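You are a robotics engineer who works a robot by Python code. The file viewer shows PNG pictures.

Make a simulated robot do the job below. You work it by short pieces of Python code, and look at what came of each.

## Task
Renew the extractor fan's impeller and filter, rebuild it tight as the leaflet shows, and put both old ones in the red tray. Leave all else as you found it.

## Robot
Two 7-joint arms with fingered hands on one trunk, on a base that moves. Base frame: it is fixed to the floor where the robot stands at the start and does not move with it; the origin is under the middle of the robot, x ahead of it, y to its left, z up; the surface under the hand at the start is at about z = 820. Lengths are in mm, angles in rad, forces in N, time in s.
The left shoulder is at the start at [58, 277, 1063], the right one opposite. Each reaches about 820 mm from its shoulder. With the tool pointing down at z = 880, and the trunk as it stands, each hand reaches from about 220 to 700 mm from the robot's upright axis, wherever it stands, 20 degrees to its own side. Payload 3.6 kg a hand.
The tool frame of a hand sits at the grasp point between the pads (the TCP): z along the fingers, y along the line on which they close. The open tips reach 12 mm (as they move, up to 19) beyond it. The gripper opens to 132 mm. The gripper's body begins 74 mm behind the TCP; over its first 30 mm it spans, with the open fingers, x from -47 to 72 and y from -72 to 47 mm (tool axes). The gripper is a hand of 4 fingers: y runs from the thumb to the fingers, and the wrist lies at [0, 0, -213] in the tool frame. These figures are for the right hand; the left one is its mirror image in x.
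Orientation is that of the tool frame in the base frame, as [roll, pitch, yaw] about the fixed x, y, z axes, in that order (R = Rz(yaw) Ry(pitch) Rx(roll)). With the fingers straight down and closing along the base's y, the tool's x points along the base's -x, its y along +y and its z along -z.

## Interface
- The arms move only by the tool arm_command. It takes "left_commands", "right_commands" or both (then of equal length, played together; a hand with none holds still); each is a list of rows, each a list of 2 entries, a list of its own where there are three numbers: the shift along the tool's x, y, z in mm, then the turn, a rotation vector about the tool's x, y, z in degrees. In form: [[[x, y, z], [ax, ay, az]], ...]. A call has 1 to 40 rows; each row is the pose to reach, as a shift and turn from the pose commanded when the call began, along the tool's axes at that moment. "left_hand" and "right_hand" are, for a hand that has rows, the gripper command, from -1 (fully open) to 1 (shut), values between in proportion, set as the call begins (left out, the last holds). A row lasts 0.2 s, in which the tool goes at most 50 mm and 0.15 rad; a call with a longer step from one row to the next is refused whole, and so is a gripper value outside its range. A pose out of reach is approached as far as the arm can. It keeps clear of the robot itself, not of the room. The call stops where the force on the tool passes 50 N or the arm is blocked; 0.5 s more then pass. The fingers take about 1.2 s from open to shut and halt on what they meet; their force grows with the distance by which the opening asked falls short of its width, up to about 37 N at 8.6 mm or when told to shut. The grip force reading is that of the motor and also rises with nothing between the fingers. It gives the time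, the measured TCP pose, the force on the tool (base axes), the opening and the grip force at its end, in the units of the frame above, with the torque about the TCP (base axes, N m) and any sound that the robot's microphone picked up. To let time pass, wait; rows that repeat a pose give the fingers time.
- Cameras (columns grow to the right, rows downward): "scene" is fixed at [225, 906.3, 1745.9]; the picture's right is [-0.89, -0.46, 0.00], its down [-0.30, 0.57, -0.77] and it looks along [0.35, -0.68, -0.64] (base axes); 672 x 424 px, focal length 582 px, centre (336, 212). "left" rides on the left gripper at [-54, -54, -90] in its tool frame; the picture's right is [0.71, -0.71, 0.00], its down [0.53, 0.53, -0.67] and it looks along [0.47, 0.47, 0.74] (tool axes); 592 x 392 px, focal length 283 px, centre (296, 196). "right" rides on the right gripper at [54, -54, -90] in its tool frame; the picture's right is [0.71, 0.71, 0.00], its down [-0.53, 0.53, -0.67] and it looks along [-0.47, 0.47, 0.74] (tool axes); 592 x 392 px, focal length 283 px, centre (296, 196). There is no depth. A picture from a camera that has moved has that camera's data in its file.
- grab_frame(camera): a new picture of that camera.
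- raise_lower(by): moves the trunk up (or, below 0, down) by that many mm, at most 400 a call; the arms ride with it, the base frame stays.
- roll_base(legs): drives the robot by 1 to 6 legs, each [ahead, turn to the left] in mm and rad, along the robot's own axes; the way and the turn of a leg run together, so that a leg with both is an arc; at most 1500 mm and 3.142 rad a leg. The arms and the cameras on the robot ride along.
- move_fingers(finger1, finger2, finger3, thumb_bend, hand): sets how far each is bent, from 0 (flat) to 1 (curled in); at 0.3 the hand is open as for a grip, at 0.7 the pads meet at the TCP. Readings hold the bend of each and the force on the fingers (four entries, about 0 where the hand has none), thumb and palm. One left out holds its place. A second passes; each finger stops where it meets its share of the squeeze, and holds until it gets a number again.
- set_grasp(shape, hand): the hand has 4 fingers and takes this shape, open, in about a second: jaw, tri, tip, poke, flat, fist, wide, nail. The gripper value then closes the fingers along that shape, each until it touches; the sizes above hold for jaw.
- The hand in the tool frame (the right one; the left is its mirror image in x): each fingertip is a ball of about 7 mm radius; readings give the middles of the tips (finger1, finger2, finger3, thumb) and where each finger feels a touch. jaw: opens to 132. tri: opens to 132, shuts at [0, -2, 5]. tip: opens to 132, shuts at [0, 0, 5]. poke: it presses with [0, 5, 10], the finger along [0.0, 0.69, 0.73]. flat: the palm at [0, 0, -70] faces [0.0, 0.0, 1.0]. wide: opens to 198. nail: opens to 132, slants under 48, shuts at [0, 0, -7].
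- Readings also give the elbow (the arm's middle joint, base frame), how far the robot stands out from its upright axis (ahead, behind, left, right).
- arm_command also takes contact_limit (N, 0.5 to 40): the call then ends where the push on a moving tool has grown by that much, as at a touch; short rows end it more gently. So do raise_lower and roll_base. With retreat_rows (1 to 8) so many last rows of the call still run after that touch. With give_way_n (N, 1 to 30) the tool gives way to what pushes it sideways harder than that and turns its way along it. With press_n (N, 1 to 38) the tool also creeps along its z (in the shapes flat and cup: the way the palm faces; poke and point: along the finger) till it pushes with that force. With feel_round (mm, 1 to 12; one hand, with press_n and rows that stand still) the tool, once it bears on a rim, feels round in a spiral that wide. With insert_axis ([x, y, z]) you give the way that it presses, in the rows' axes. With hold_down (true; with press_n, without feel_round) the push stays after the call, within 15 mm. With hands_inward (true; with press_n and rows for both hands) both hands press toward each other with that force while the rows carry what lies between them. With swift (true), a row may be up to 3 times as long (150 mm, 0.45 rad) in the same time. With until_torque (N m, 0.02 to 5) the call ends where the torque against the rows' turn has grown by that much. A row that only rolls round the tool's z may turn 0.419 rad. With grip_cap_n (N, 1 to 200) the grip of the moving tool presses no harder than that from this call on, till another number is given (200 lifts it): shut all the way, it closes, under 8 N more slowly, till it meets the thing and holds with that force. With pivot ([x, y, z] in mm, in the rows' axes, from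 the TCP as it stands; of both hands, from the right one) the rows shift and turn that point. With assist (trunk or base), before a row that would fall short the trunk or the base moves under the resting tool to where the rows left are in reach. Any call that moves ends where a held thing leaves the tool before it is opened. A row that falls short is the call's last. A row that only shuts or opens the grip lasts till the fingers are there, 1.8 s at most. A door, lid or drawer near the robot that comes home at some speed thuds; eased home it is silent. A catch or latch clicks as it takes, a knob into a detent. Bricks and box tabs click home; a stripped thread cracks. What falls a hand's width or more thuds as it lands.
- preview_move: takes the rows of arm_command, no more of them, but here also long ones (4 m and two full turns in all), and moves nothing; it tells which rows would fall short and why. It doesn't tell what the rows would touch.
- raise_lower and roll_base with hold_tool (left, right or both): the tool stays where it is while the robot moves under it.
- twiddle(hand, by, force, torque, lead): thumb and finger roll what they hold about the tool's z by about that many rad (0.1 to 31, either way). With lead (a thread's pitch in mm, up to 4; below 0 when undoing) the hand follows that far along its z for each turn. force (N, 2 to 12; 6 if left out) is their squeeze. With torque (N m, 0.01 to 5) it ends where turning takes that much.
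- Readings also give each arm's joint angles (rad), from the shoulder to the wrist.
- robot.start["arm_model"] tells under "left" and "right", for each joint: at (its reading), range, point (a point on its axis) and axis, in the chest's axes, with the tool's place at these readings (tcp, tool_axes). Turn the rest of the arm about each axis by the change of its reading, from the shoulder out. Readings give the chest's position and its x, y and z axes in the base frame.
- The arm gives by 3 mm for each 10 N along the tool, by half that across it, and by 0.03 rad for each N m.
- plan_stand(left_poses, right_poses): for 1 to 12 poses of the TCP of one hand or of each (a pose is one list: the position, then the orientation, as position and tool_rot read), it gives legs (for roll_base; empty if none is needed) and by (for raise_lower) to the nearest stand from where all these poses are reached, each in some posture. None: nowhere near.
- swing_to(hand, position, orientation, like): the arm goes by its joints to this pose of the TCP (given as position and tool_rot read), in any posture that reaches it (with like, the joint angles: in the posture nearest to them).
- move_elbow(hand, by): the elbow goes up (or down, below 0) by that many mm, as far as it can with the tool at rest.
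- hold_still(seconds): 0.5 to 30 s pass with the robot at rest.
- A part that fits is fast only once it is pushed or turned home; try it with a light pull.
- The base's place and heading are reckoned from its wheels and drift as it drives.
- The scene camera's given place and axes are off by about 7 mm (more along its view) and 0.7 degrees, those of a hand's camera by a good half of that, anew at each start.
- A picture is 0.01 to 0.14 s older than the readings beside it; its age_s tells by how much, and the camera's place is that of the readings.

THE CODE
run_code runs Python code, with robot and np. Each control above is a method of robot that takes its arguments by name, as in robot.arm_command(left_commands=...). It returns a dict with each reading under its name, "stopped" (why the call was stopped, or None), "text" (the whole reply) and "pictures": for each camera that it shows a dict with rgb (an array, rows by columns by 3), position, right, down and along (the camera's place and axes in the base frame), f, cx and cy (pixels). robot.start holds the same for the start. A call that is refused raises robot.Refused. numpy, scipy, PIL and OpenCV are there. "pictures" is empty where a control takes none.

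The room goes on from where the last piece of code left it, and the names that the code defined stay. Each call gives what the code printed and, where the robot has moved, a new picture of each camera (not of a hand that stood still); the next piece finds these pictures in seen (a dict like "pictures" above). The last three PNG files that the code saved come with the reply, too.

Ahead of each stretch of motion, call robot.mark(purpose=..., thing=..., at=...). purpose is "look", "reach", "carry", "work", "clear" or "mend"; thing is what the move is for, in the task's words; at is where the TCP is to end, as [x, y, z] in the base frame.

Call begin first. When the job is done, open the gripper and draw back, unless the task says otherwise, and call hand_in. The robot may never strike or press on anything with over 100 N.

Request:
begin()

```text
The code runs in /workdir/runs/start0.
t: 0.0
left_position: [432.0, 373.1, 1048.4]
left_tool_rot: [-3.14, 0.002, 3.142]
left_contact_force: [0.1, -0.2, -0.7]
left_torque: [0.0, -0.05, -0.03]
left_grip_width: 131.8
left_grip_force: 0.1
left_shape: jaw
left_bend: [0.3, 0.3, 0.3, 0.3]
left_finger forces: [0.1, 0.0, 0.0, 0.0, 0.0, 0.1]
left_fingertips: [[-73.3, 0.2, 4.9], [-0.3, 73.0, 6.0], [73.4, 0.1, 5.4], [-0.4, -73.2, 4.6]]
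left_joint angles: [1.457, 1.393, -0.773, 1.735, -1.292, 2.011, -0.799]
left_elbow: [227.4, 533.2, 1131.8]
right_position: [418.9, -6.3, 1107.6]
right_tool_rot: [-3.141, 0.001, -3.141]
right_contact_force: [0.1, -0.1, 0.3]
right_torque: [-0.01, 0.04, -0.04]
right_grip_width: 131.7
right_grip_force: 0.1
right_shape: jaw
right_bend: [0.3, 0.3, 0.3, 0.3]
right_finger forces: [0.0, 0.1, 0.1, 0.0, 0.0, 0.1]
right_fingertips: [[72.0, -0.1, 4.6], [-0.5, 71.3, 4.6], [-72.0, -0.1, 5.0], [0.2, -72.9, 4.8]]
right_joint angles: [1.981, 0.447, -0.929, 1.293, 1.84, -2.011, -0.173]
right_elbow: [345.1, -252.8, 1192.7]
trunk travel left (down, up): [-325.0, 351.0]
robot x, y, heading: [-1.1, 2.1, -0.003]
stands out: [512.0, 250.0, 602.0, 343.0]
chest position: [18.0, -0.9, 1047.5]
chest axes: [[0.9969, 0.0, -0.0788], [0.0, 1.0, -0.0001], [0.0788, 0.0001, 0.9969]]
at 0 s; pictures: scene, right, left
```

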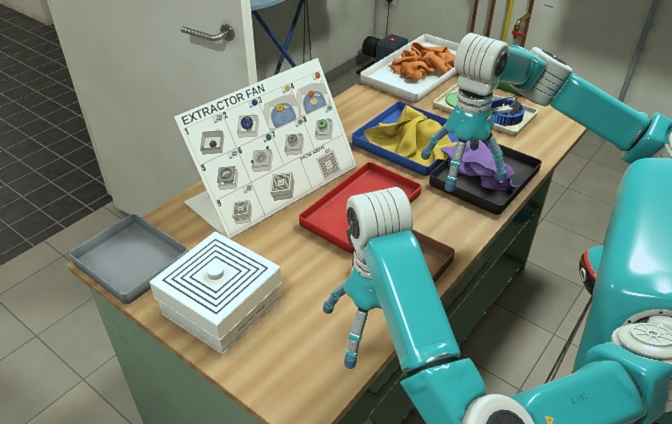

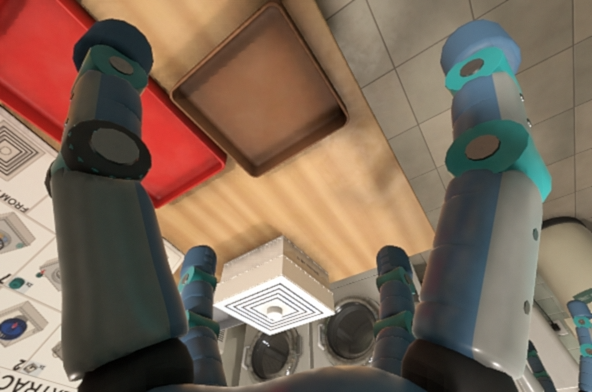

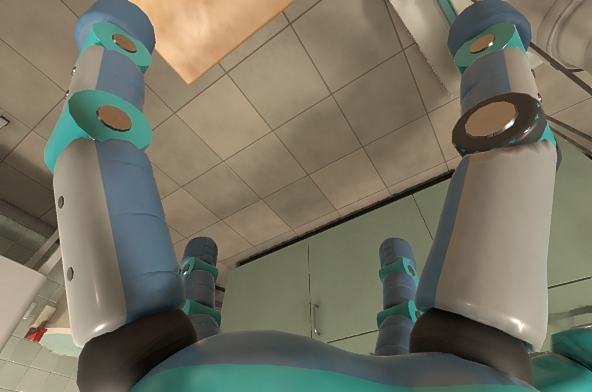

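```python
import numpy as np, cv2
from PIL import Image
print(robot.start.keys())
P=robot.start['pictures']
for k,v in P.items():
    print(k,{a:(b if a!='rgb' else b.shape) for a,b in v.items()})
def crop(pic,box,s,name):
    im=Image.fromarray(pic['rgb'] if isinstance(pic,dict) else pic).crop(box)
    im=im.resize((int(im.width*s),int(im.height*s)),Image.LANCZOS); im.save(name)
crop(P['scene'],(165,50,365,245),6,'a.png')
crop(P['scene'],(340,20,600,230),5,'b.png')
crop(P['scene'],(60,190,330,370),5,'c.png')
print(robot.start['arm_model'])
```

```text
dict_keys(['stopped', 'text', 't', 'left_position', 'left_tool_rot', 'left_contact_force', 'left_torque', 'left_grip_width', 'left_grip_force', 'left_shape', 'left_bend', 'left_finger forces', 'left_fingertips', 'left_joint angles', 'left_elbow', 'right_position', 'right_tool_rot', 'right_contact_force', 'right_torque', 'right_grip_width', 'right_grip_force', 'right_shape', 'right_bend', 'right_finger forces', 'right_fingertips', 'right_joint angles', 'right_elbow', 'trunk travel left (down, up)', 'robot x, y, heading', 'stands out', 'chest position', 'chest axes', 'pictures', 'arm_model'])
scene {'position': array([ 225. ,  906.3, 1745.9]), 'right': array([-0.8881, -0.4596,  0.    ]), 'down': array([-0.2953,  0.5705, -0.7664]), 'along': array([ 0.3522, -0.6806, -0.6424]), 'f': 582.5, 'cx': 336.0, 'cy': 212.0, 'age_s': 0.082, 'rgb': (424, 672, 3)}
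right {'position': array([ 364.2,  -60.7, 1198. ]), 'right': array([-0.7074,  0.7068,  0.0013]), 'down': array([0.5264, 0.5256, 0.6683]), 'along': array([ 0.4717,  0.4734, -0.7439]), 'f': 282.8, 'cx': 296.0, 'cy': 196.0, 'age_s': 0.046, 'rgb': (392, 592, 3)}
left {'position': array([ 485.2,  319.9, 1135.7]), 'right': array([-0.7078, -0.7064,  0.0011]), 'down': array([-0.5244,  0.5266,  0.6691]), 'along': array([-0.4732,  0.473 , -0.7432]), 'f': 282.8, 'cx': 296.0, 'cy': 196.0, 'age_s': 0.035, 'rgb': (392, 592, 3)}
{'left': {'at': [1.45735, 1.3926, -0.77336, 1.73486, -1.29172, 2.01114, -0.79884], 'range': [[-1.15192, 2.96706], [-0.40143, 2.56563], [-2.56563, 2.56563], [0.03491, 2.51327], [-2.86234, 2.86234], [-2.00713, 2.00713], [-3.00197, 3.00197]], 'point': [[18.9, 214.5, 1.5], [38.8, 277.3, 18.5], [81.6, 358.1, 38.5], [201.8, 532.2, 100.1], [274.7, 496.6, 152.6], [394.7, 373.0, 245.8], [399.0, 373.0, 190.9]], 'axis': [[0.0003, -0.9553, -0.2956], [0.1123, -0.2937, 0.9493], [-0.4571, -0.8635, -0.2131], [0.5529, -0.0882, -0.8286], [-0.6127, 0.6309, -0.476], [0.6952, 0.7167, 0.0551], [-0.0789, 0.0, 0.9969]], 'slides': [False, False, False, False, False, False, False], 'tcp': [411.5, 373.0, 33.5], 'tool_axes': [[-0.9969, -0.0002, -0.0789], [-0.0002, 1.0, 0.0], [0.0789, 0.0, -0.9969]]}, 'right': {'at': [1.98112, 0.4468, -0.92939, 1.29416, 1.8401, -2.01079, -0.17261], 'range': [[-1.15192, 2.96706], [-0.40143, 2.56563], [-2.56563, 2.56563], [0.03491, 2.51327], [-2.86234, 2.86234], [-2.00713, 2.00713], [-3.00197, 3.00197]], 'point': [[18.9, -214.6, 1.4], [37.3, -274.4, 28.3], [122.2, -276.5, 67.7], [316.3, -254.4, 169.4], [354.0, -180.3, 218.9], [377.7, -5.7, 304.4], [382.1, -5.7, 249.6]], 'axis': [[-0.0003, -0.9554, 0.2955], [0.3998, -0.2709, -0.8757], [0.9067, -0.0231, 0.4211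], [-0.4007, -0.3588, 0.8431], [0.1211, 0.8913, 0.4369], [0.9821, -0.1717, 0.0781], [0.0793, 0.0, -0.9969]], 'slides': [False, False, False, False, False, False, False], 'tcp': [394.6, -5.7, 92.2], 'tool_axes': [[-0.9969, -0.0001, -0.0793], [-0.0001, 1.0, 0.0], [0.0793, 0.0, -0.9969]]}}
at 0 s; pictures: a.png, b.png, c.png
```

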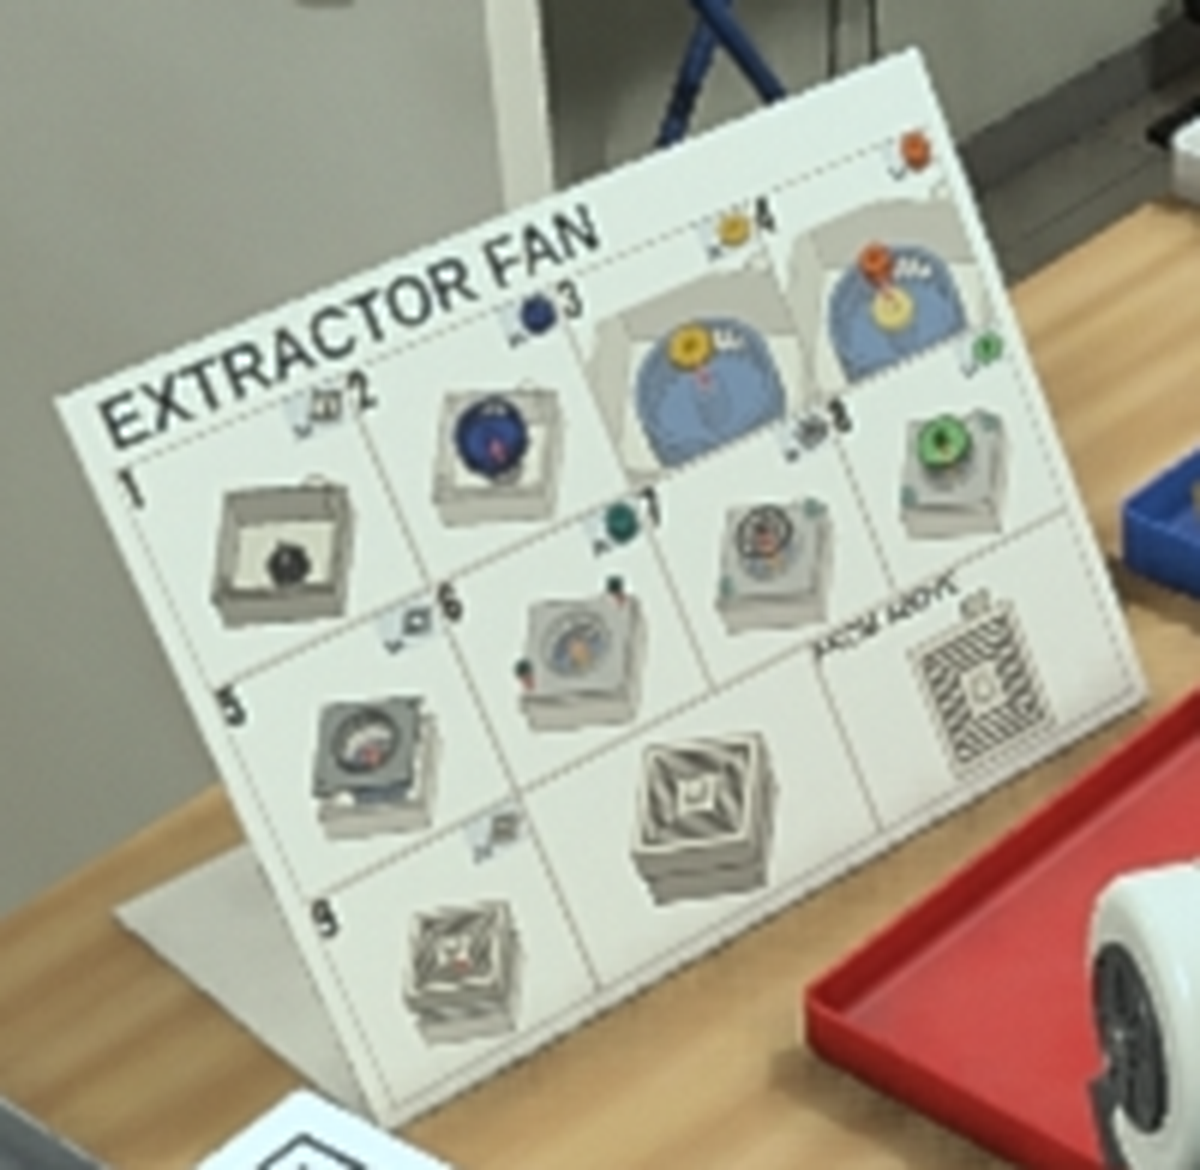

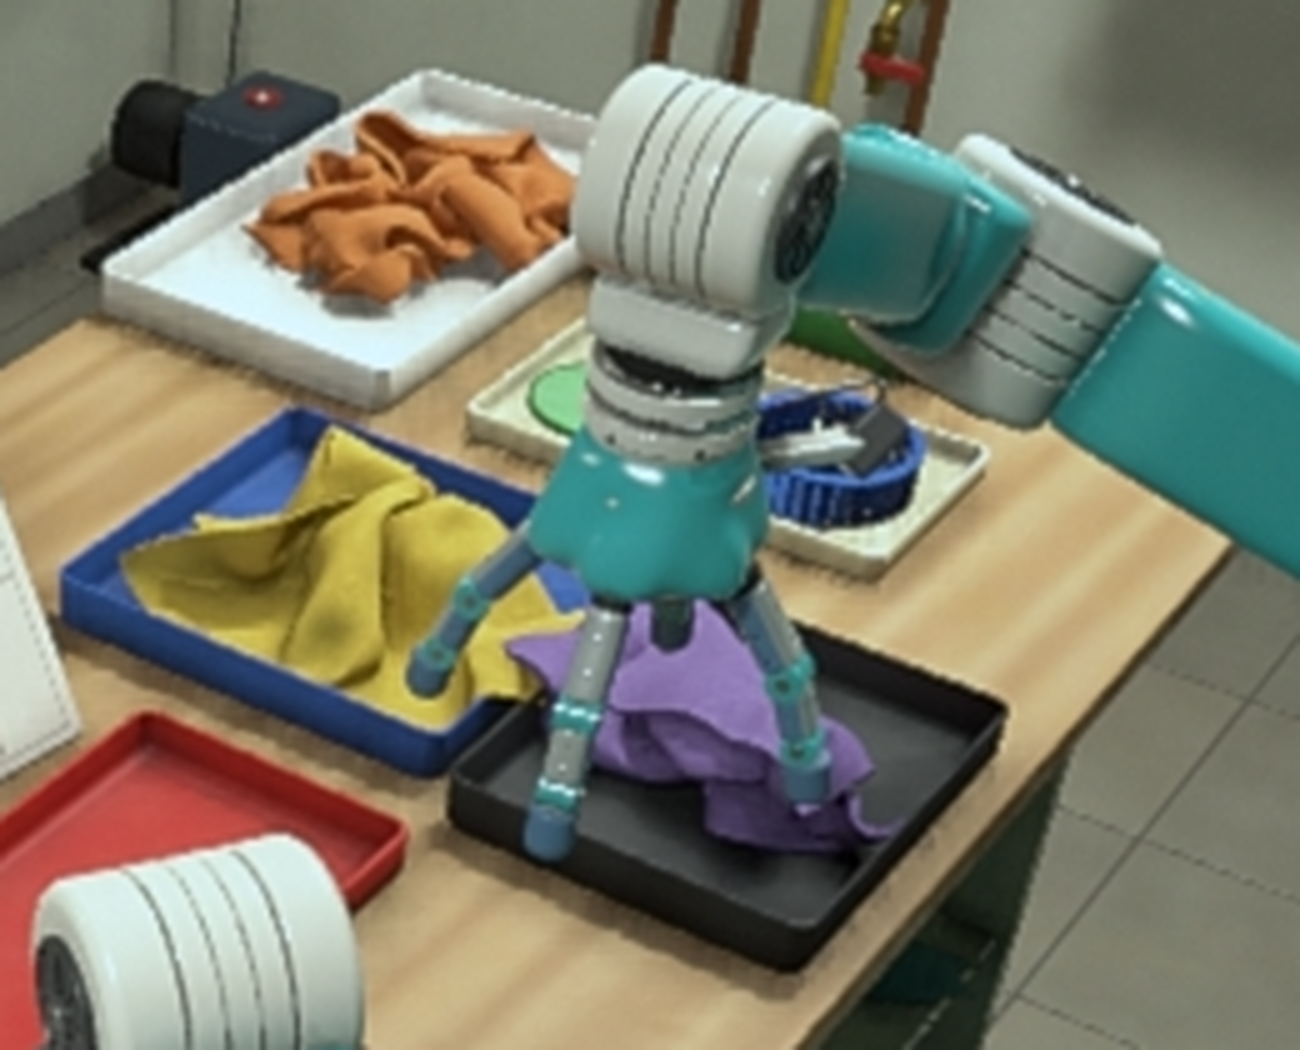

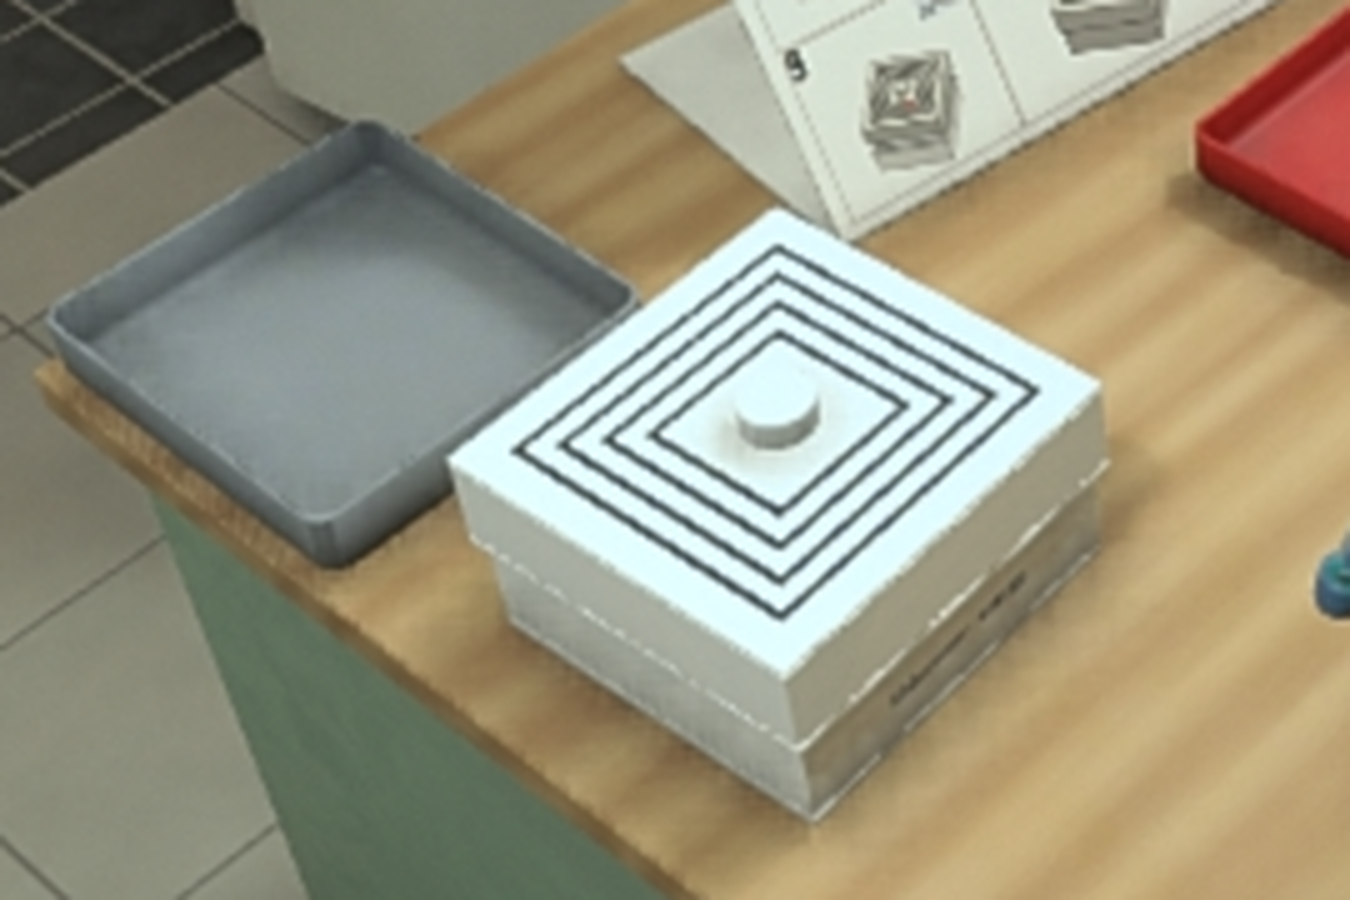

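```python
def avg(cam,n=6):
    fs=[robot.grab_frame(camera=cam) for i in range(n)]
    ps=[f['pictures'][cam] for f in fs]
    p=dict(ps[0]); p['rgb']=np.clip(np.mean([q['rgb'].astype(float) for q in ps],0)+.5,0,255).astype(np.uint8)
    return p
def ray(p,u,v):
    d=np.array(p['along'])+np.array(p['right'])*(u-p['cx'])/p['f']+np.array(p['down'])*(v-p['cy'])/p['f']
    return d/np.linalg.norm(d)
def onz(p,u,v,z):
    d=ray(p,u,v); o=np.array(p['position']); return o+d*(z-o[2])/d[2]
def proj(p,X):
    d=np.array(X,float)-np.array(p['position'])
    return np.array([p['cx']+p['f']*(d@p['right'])/(d@p['along']),p['cy']+p['f']*(d@p['down'])/(d@p['along'])])
def tri(obs):
    A=np.zeros((3,3));b=np.zeros(3)
    for p,u,v in obs:
        d=ray(p,u,v);M=np.eye(3)-np.outer(d,d);A+=M;b+=M@np.array(p['position'])
    X=np.linalg.solve(A,b)
    return X,[np.round(proj(p,X)-[u,v],1) for p,u,v in obs]
def ortho(p,z,x0,x1,y0,y1,s,name=None,grid=50):
    # image up=+x, left=+y
    H=int((x1-x0)*s);W=int((y1-y0)*s)
    xs=x1-(np.arange(H)+.5)/s; ys=y1-(np.arange(W)+.5)/s
    X,Y=np.meshgrid(xs,ys,indexing='ij')
    D=np.stack([X,Y,np.full_like(X,z)],-1)-np.array(p['position'])
    a=D@p['along']
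    u=p['cx']+p['f']*(D@p['right'])/a; v=p['cy']+p['f']*(D@p['down'])/a
    u[a<=0]=-10
    im=cv2.remap(p['rgb'],(u-.5).astype(np.float32),(v-.5).astype(np.float32),cv2.INTER_CUBIC)
    if grid:
        for x in np.arange(np.ceil(x0/grid)*grid,x1,grid):
            r=int((x1-x)*s); ov=im.copy(); cv2.line(ov,(0,r),(W,r),(255,255,0),1); im=cv2.addWeighted(ov,.4,im,.6,0); cv2.putText(im,str(int(x)),(2,r-2),0,.45,(255,0,255),1)
        for y in np.arange(np.ceil(y0/grid)*grid,y1,grid):
            c=int((y1-y)*s); ov=im.copy(); cv2.line(ov,(c,0),(c,H),(255,255,0),1); im=cv2.addWeighted(ov,.4,im,.6,0); cv2.putText(im,str(int(y)),(c+2,12),0,.45,(255,0,255),1)
    if name: Image.fromarray(im).save(name)
    return im
S0=avg('scene',8); R0=avg('right',6)
ortho(S0,820,250,1150,-950,650,0.95,'a.png',100)
crop(R0,(0,0,592,392),2.5,'b.png')
crop(S0,(425,60,560,150),10,'c.png')
```

```text
at 0 s; pictures: a.png, b.png, c.png
```

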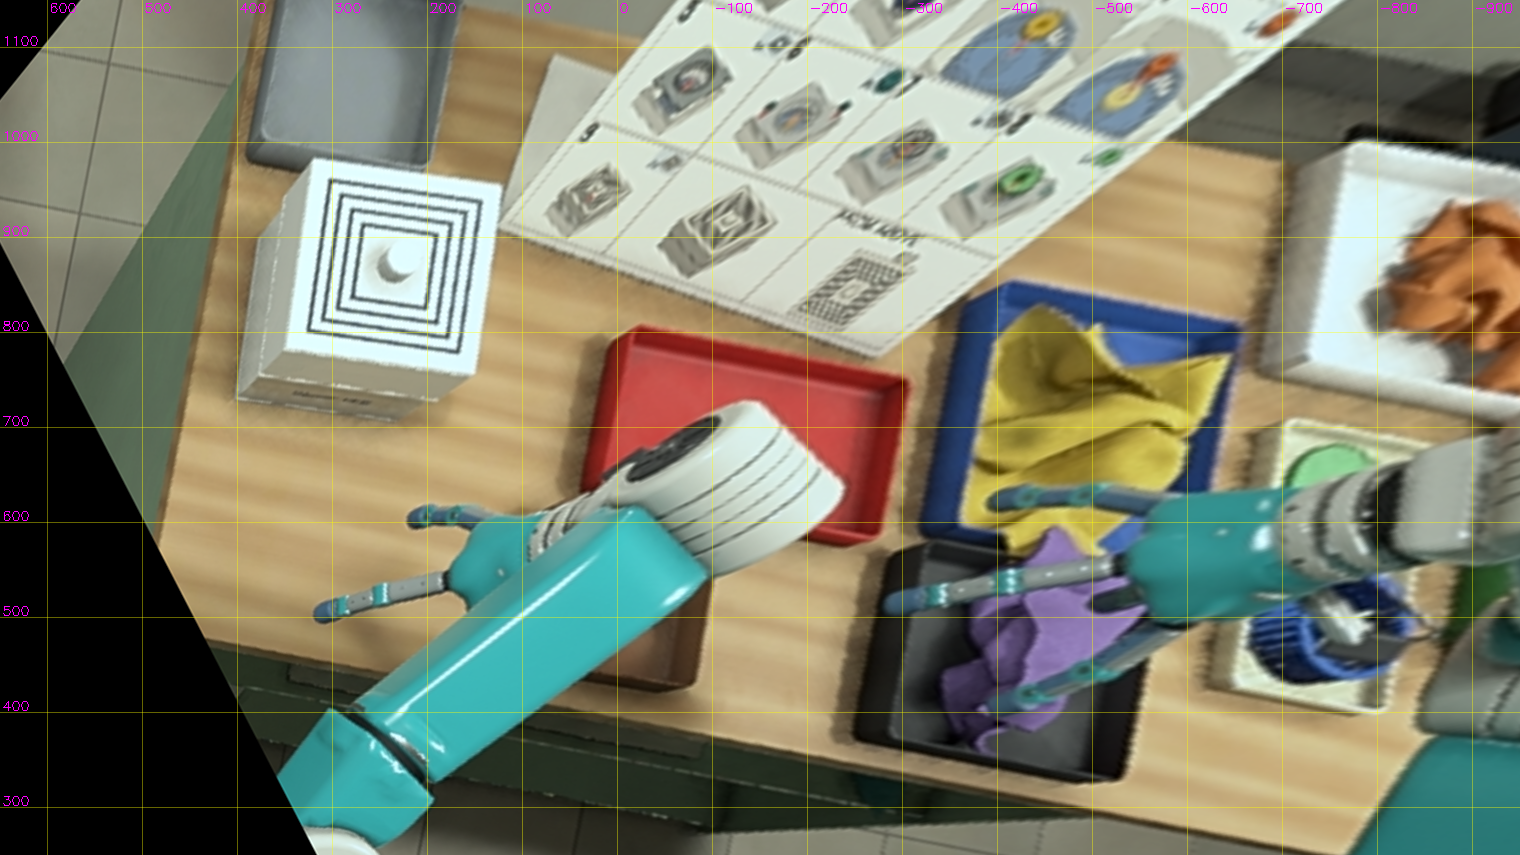

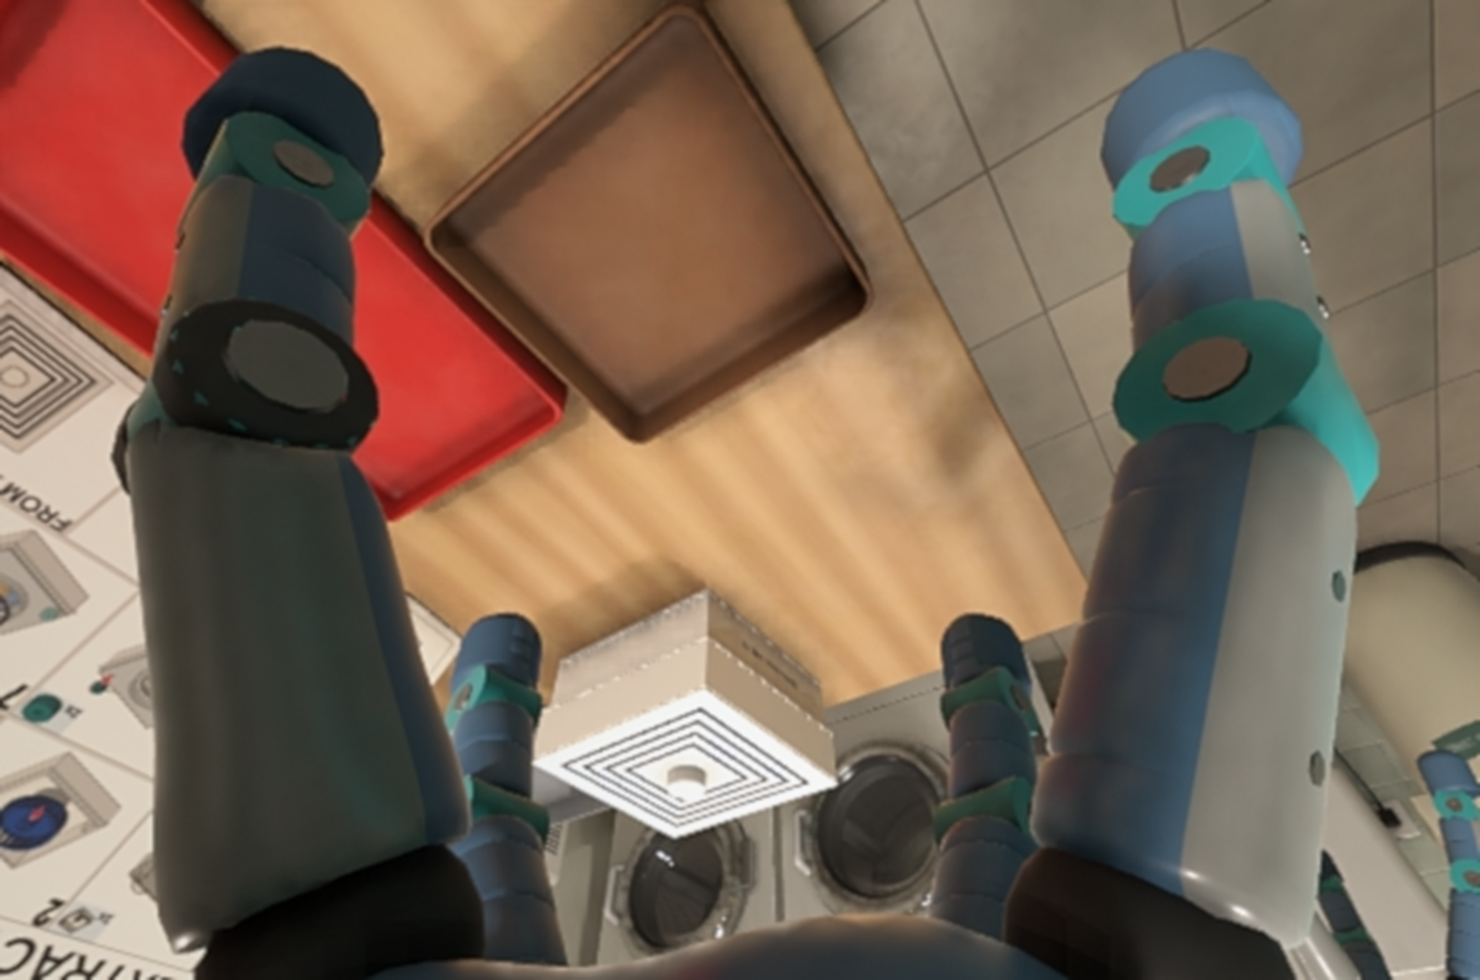

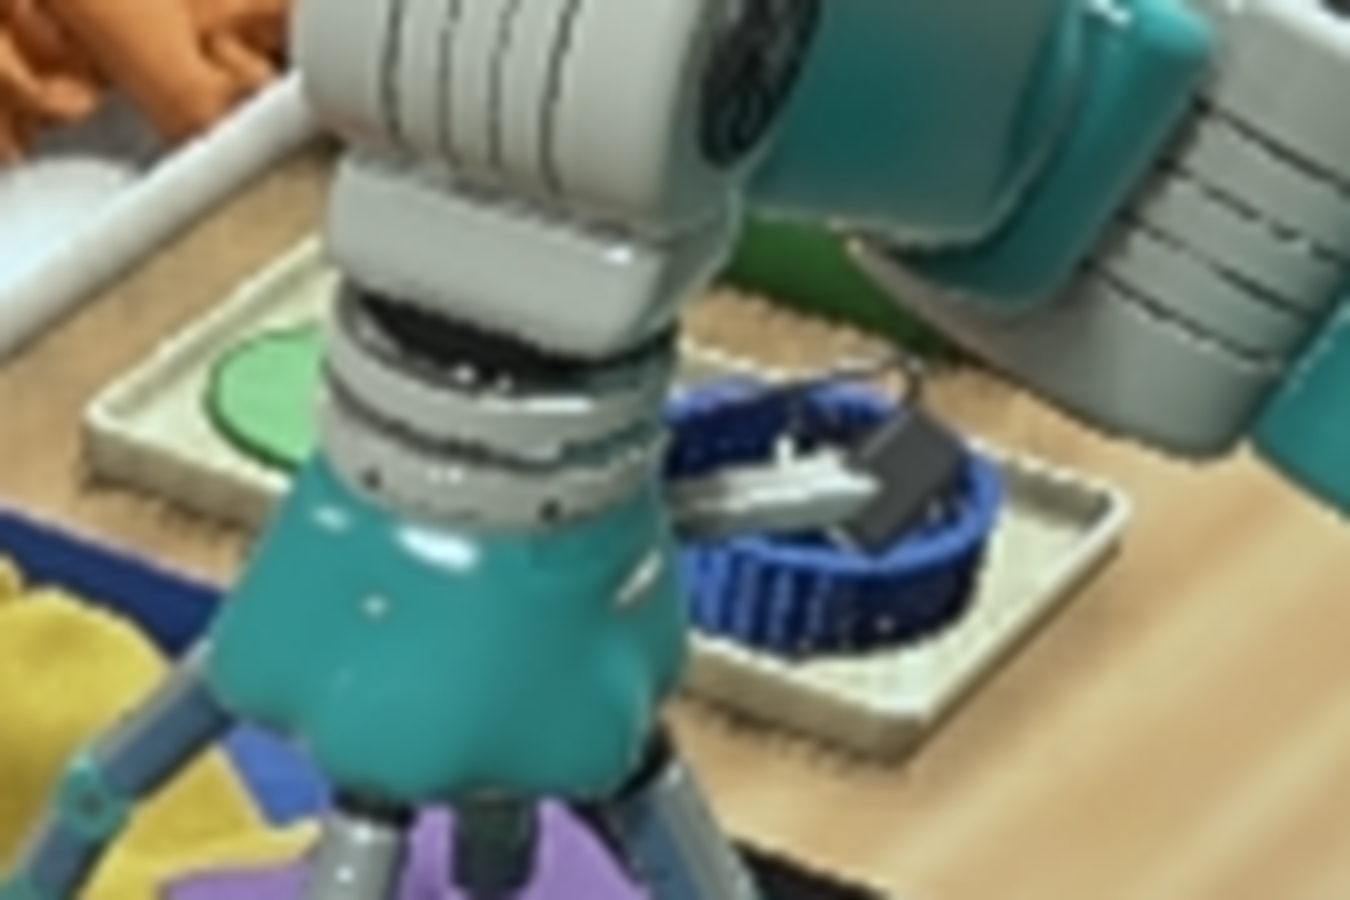

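```python
crop(S0,(0,0,672,424),2.3,'a.png')
crop(R0,(200,225,350,345),9,'b.png')
crop(S0,(140,222,290,362),8,'c.png')
```

```text
at 0 s; pictures: a.png, b.png, c.png
```

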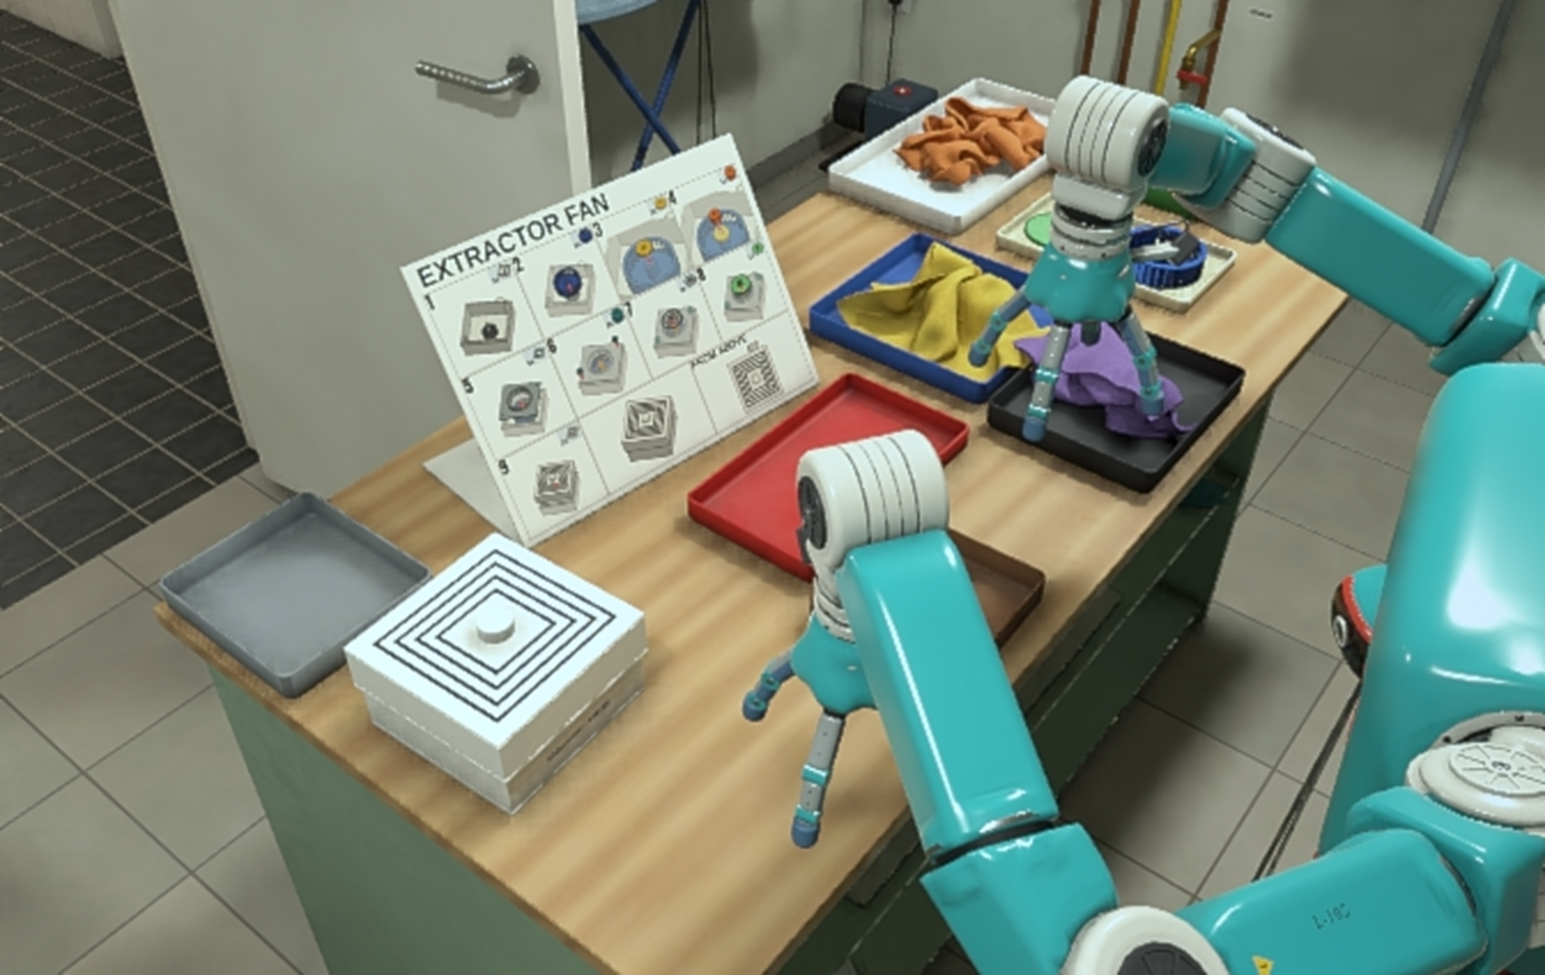

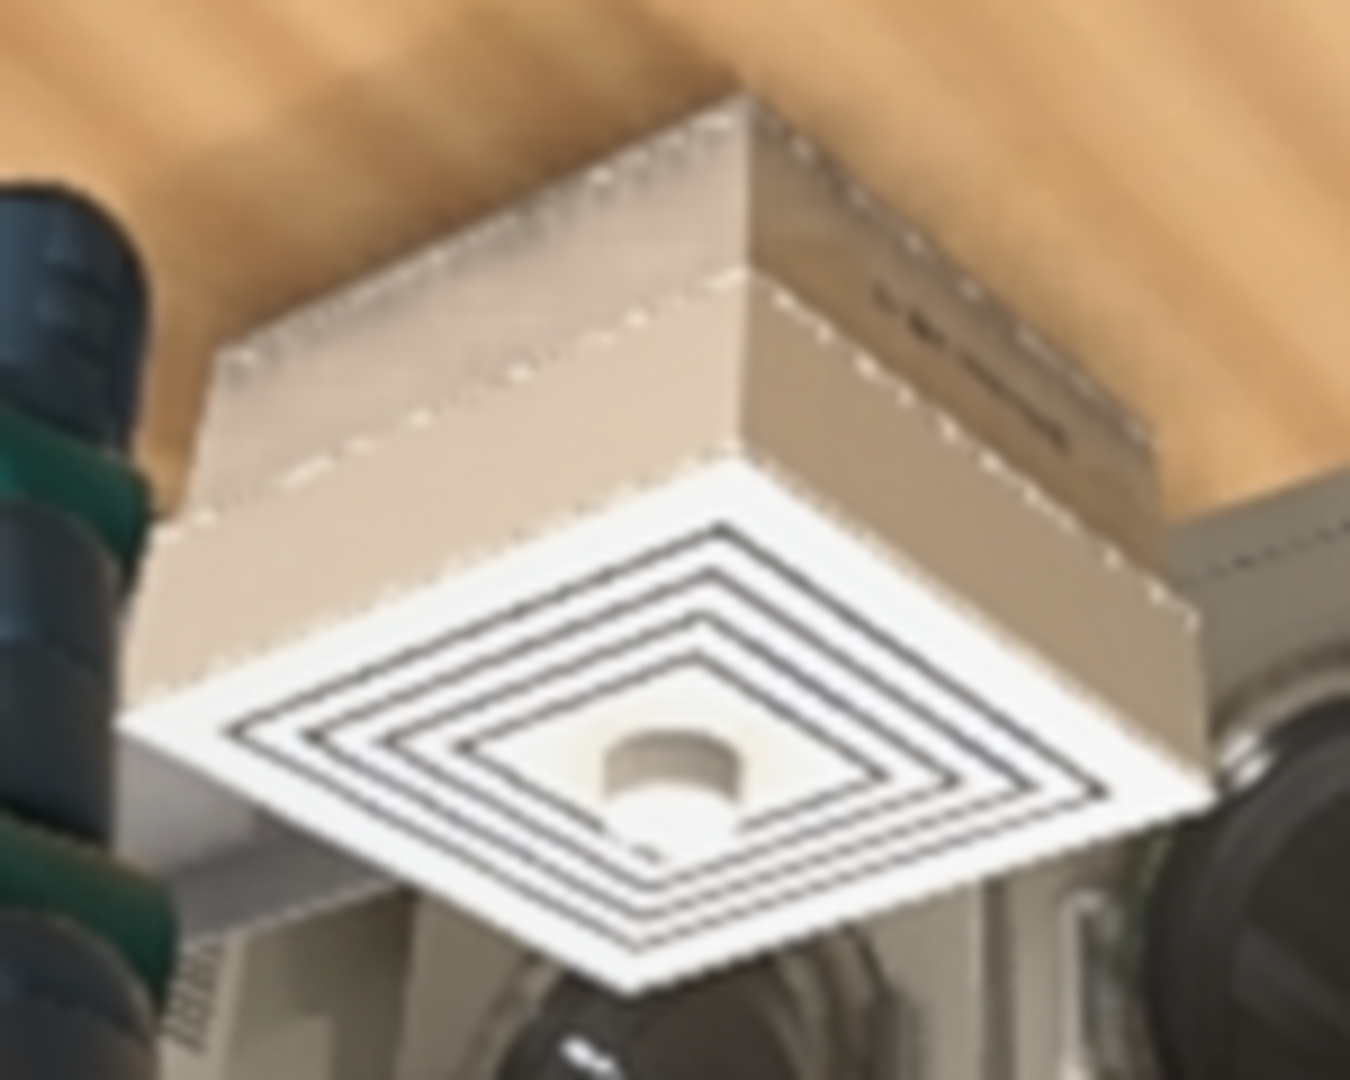

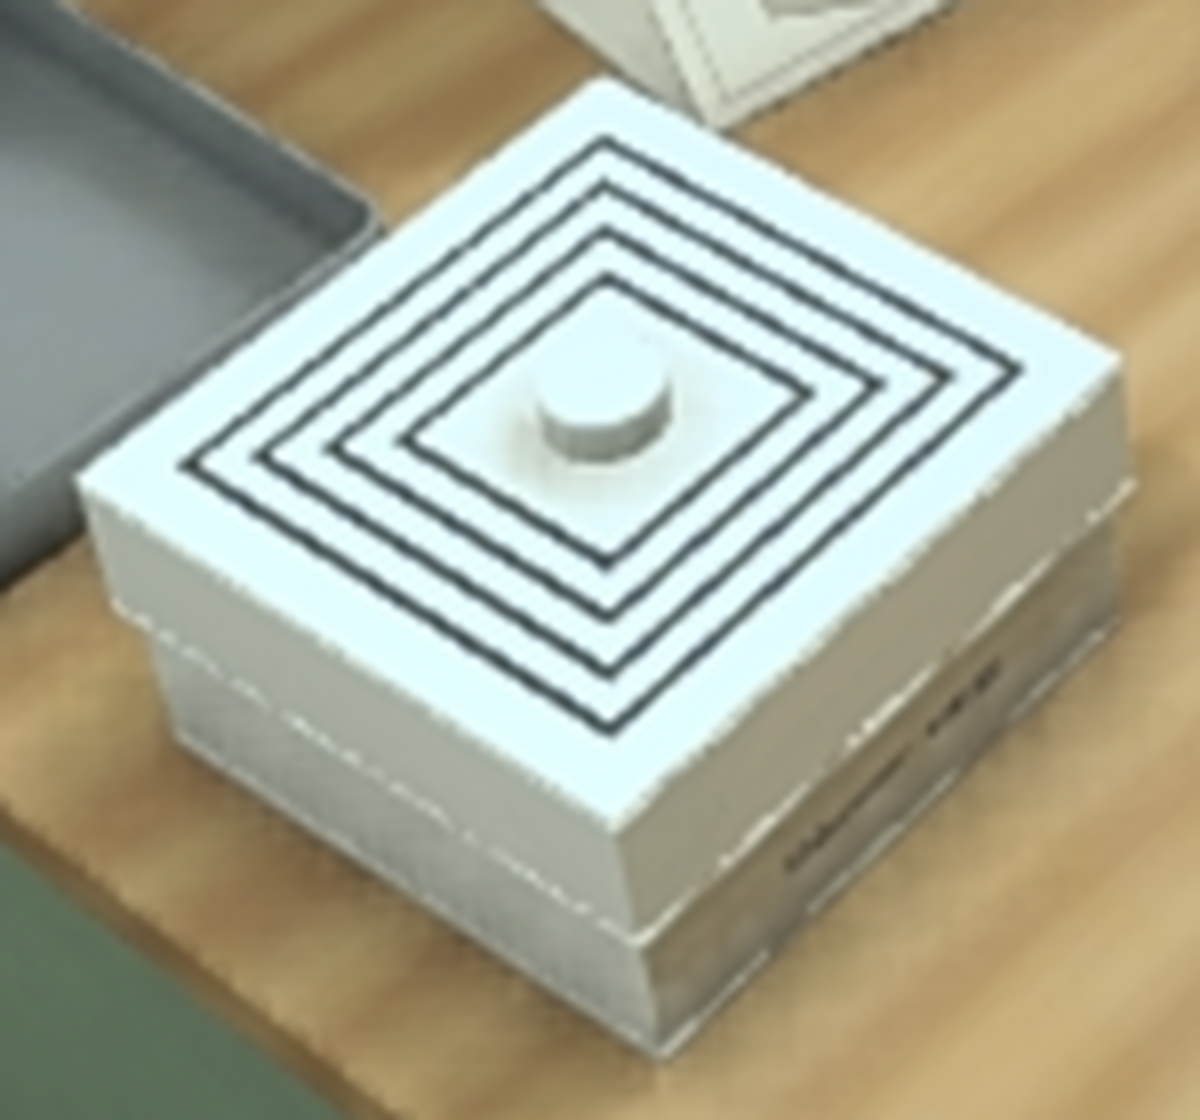

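```python
def R_(u,v): return (R0,200+u/9,225+v/9)
def S_(u,v): return (S0,140+u/8,222+v/8)
for n,a,b in [('o--',(722,526),(1020,369)),('o-+',(1105,793),(610,733)),('o+-',(225,735),(605,140)),('o++',(637,950),(183,465)),
              ('c--',(735,455),(1120,358)),('c-+',(1212,800),(615,828)),('c+-',(120,718),(605,75)),('c++',(630,995),(78,480)),
              ('b--',(750,92),(1118,625)),('b-+',(1155,435),(662,1062)),('skirt--',(748,268),(1135,485)),('skirt-+',(1195,612),(640,940)),('knob',(672,822),(603,378))]:
    X,e=tri([R_(*a),S_(*b)]); print(n,X.round(1),e)
for n,(u,v) in dict(tFL=(612,975),tBL=(153,608),tFR=(1347,290),tBR=(815,193),leafL=(528,546),leafR=(818,385)).items():
    print(n,onz(S0,u/2.3,v/2.3,820).round())
import inspect
print([m for m in dir(robot) if not m.startswith('_')])
D=[np.pi,0,np.pi]
for poses in ([[815,295,930]+D],[[815,295,870]+D,[815,295,1050]+D,[660,-100,850]+D]):
    for h in ('left_poses','right_poses'):
        try: print(h,robot.plan_stand(**{h:poses})['text'])
        except Exception as e: print(e)
```

```text
o-- [716.3 248.9 920. ] [array([-0.9,  0.9]), array([0.6, 1. ])]
o-+ [736.5 390.3 921. ] [array([-0.6,  0.7]), array([0.6, 0.9])]
o+- [858.  228.1 920.7] [array([-0.5,  0.5]), array([0.3, 0.6])]
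o++ [878.1 370.  921.1] [array([-0.6,  0.6]), array([0.4, 0.9])]
c-- [696.5 233.8 919.3] [array([-1.,  1.]), array([0.7, 1.1])]
c-+ [720.5 411.1 920.4] [array([-0.3,  0.3]), array([0.3, 0.5])]
c+- [872.3 208.1 919.9] [array([-1.,  1.]), array([0.5, 1.2])]
c++ [897.5 385.4 921.9] [array([-0.4,  0.4]), array([0.3, 0.6])]
b-- [701.3 237.6 821.4] [array([-1.,  1.]), array([0.9, 1.1])]
b-+ [724.6 406.2 823.8] [array([-0.8,  0.8]), array([0.9, 1.2])]
skirt-- [695.1 234.1 874.8] [array([-0.9,  0.9]), array([0.7, 1. ])]
skirt-+ [720.4 409.2 875.2] [array([-1. ,  1.1]), array([1.1, 1.5])]
knob [796.3 309.2 934.6] [array([-0.6,  0.6]), array([0.4, 0.8])]
tFL [578. 486. 820.]
tBL [1184.  364.  820.]
tFR [ 251. -776.  820.]
tBR [ 985. -697.  820.]
leafL [912. 123. 820.]
leafR [ 772. -267.  820.]
['Refused', 'start']
left_poses legs: [[0.0, 0.321], [237.2, 0.0], [0.0, -0.583]]
by: 0.0
right_poses legs: [[0.0, 1.107], [503.1, 0.0], [0.0, -0.845]]
by: 0.0
left_poses legs: [[0.0, 0.464], [167.7, 0.0], [0.0, -1.511]]
by: 0.0
right_poses legs: [[0.0, 0.785], [212.1, 0.0], [0.0, 0.262]]
by: 100.0
at 0 s; pictures: scene
```

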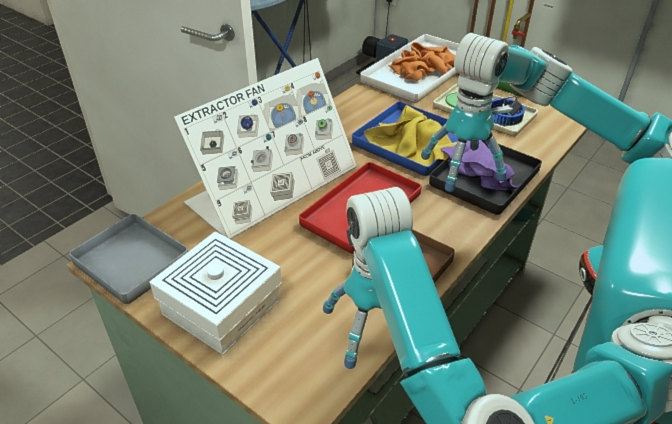

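```python
L0=avg('left',4)
ortho(S0,0,-1000,2500,-1500,2500,0.3,'a.png',250)
ortho(R0,0,-1000,2500,-1500,2500,0.3,'b.png',250)
ortho(L0,0,-2000,1500,-1500,2500,0.3,'c.png',250)
```

```text
at 0 s; pictures: a.png, b.png, c.png
```

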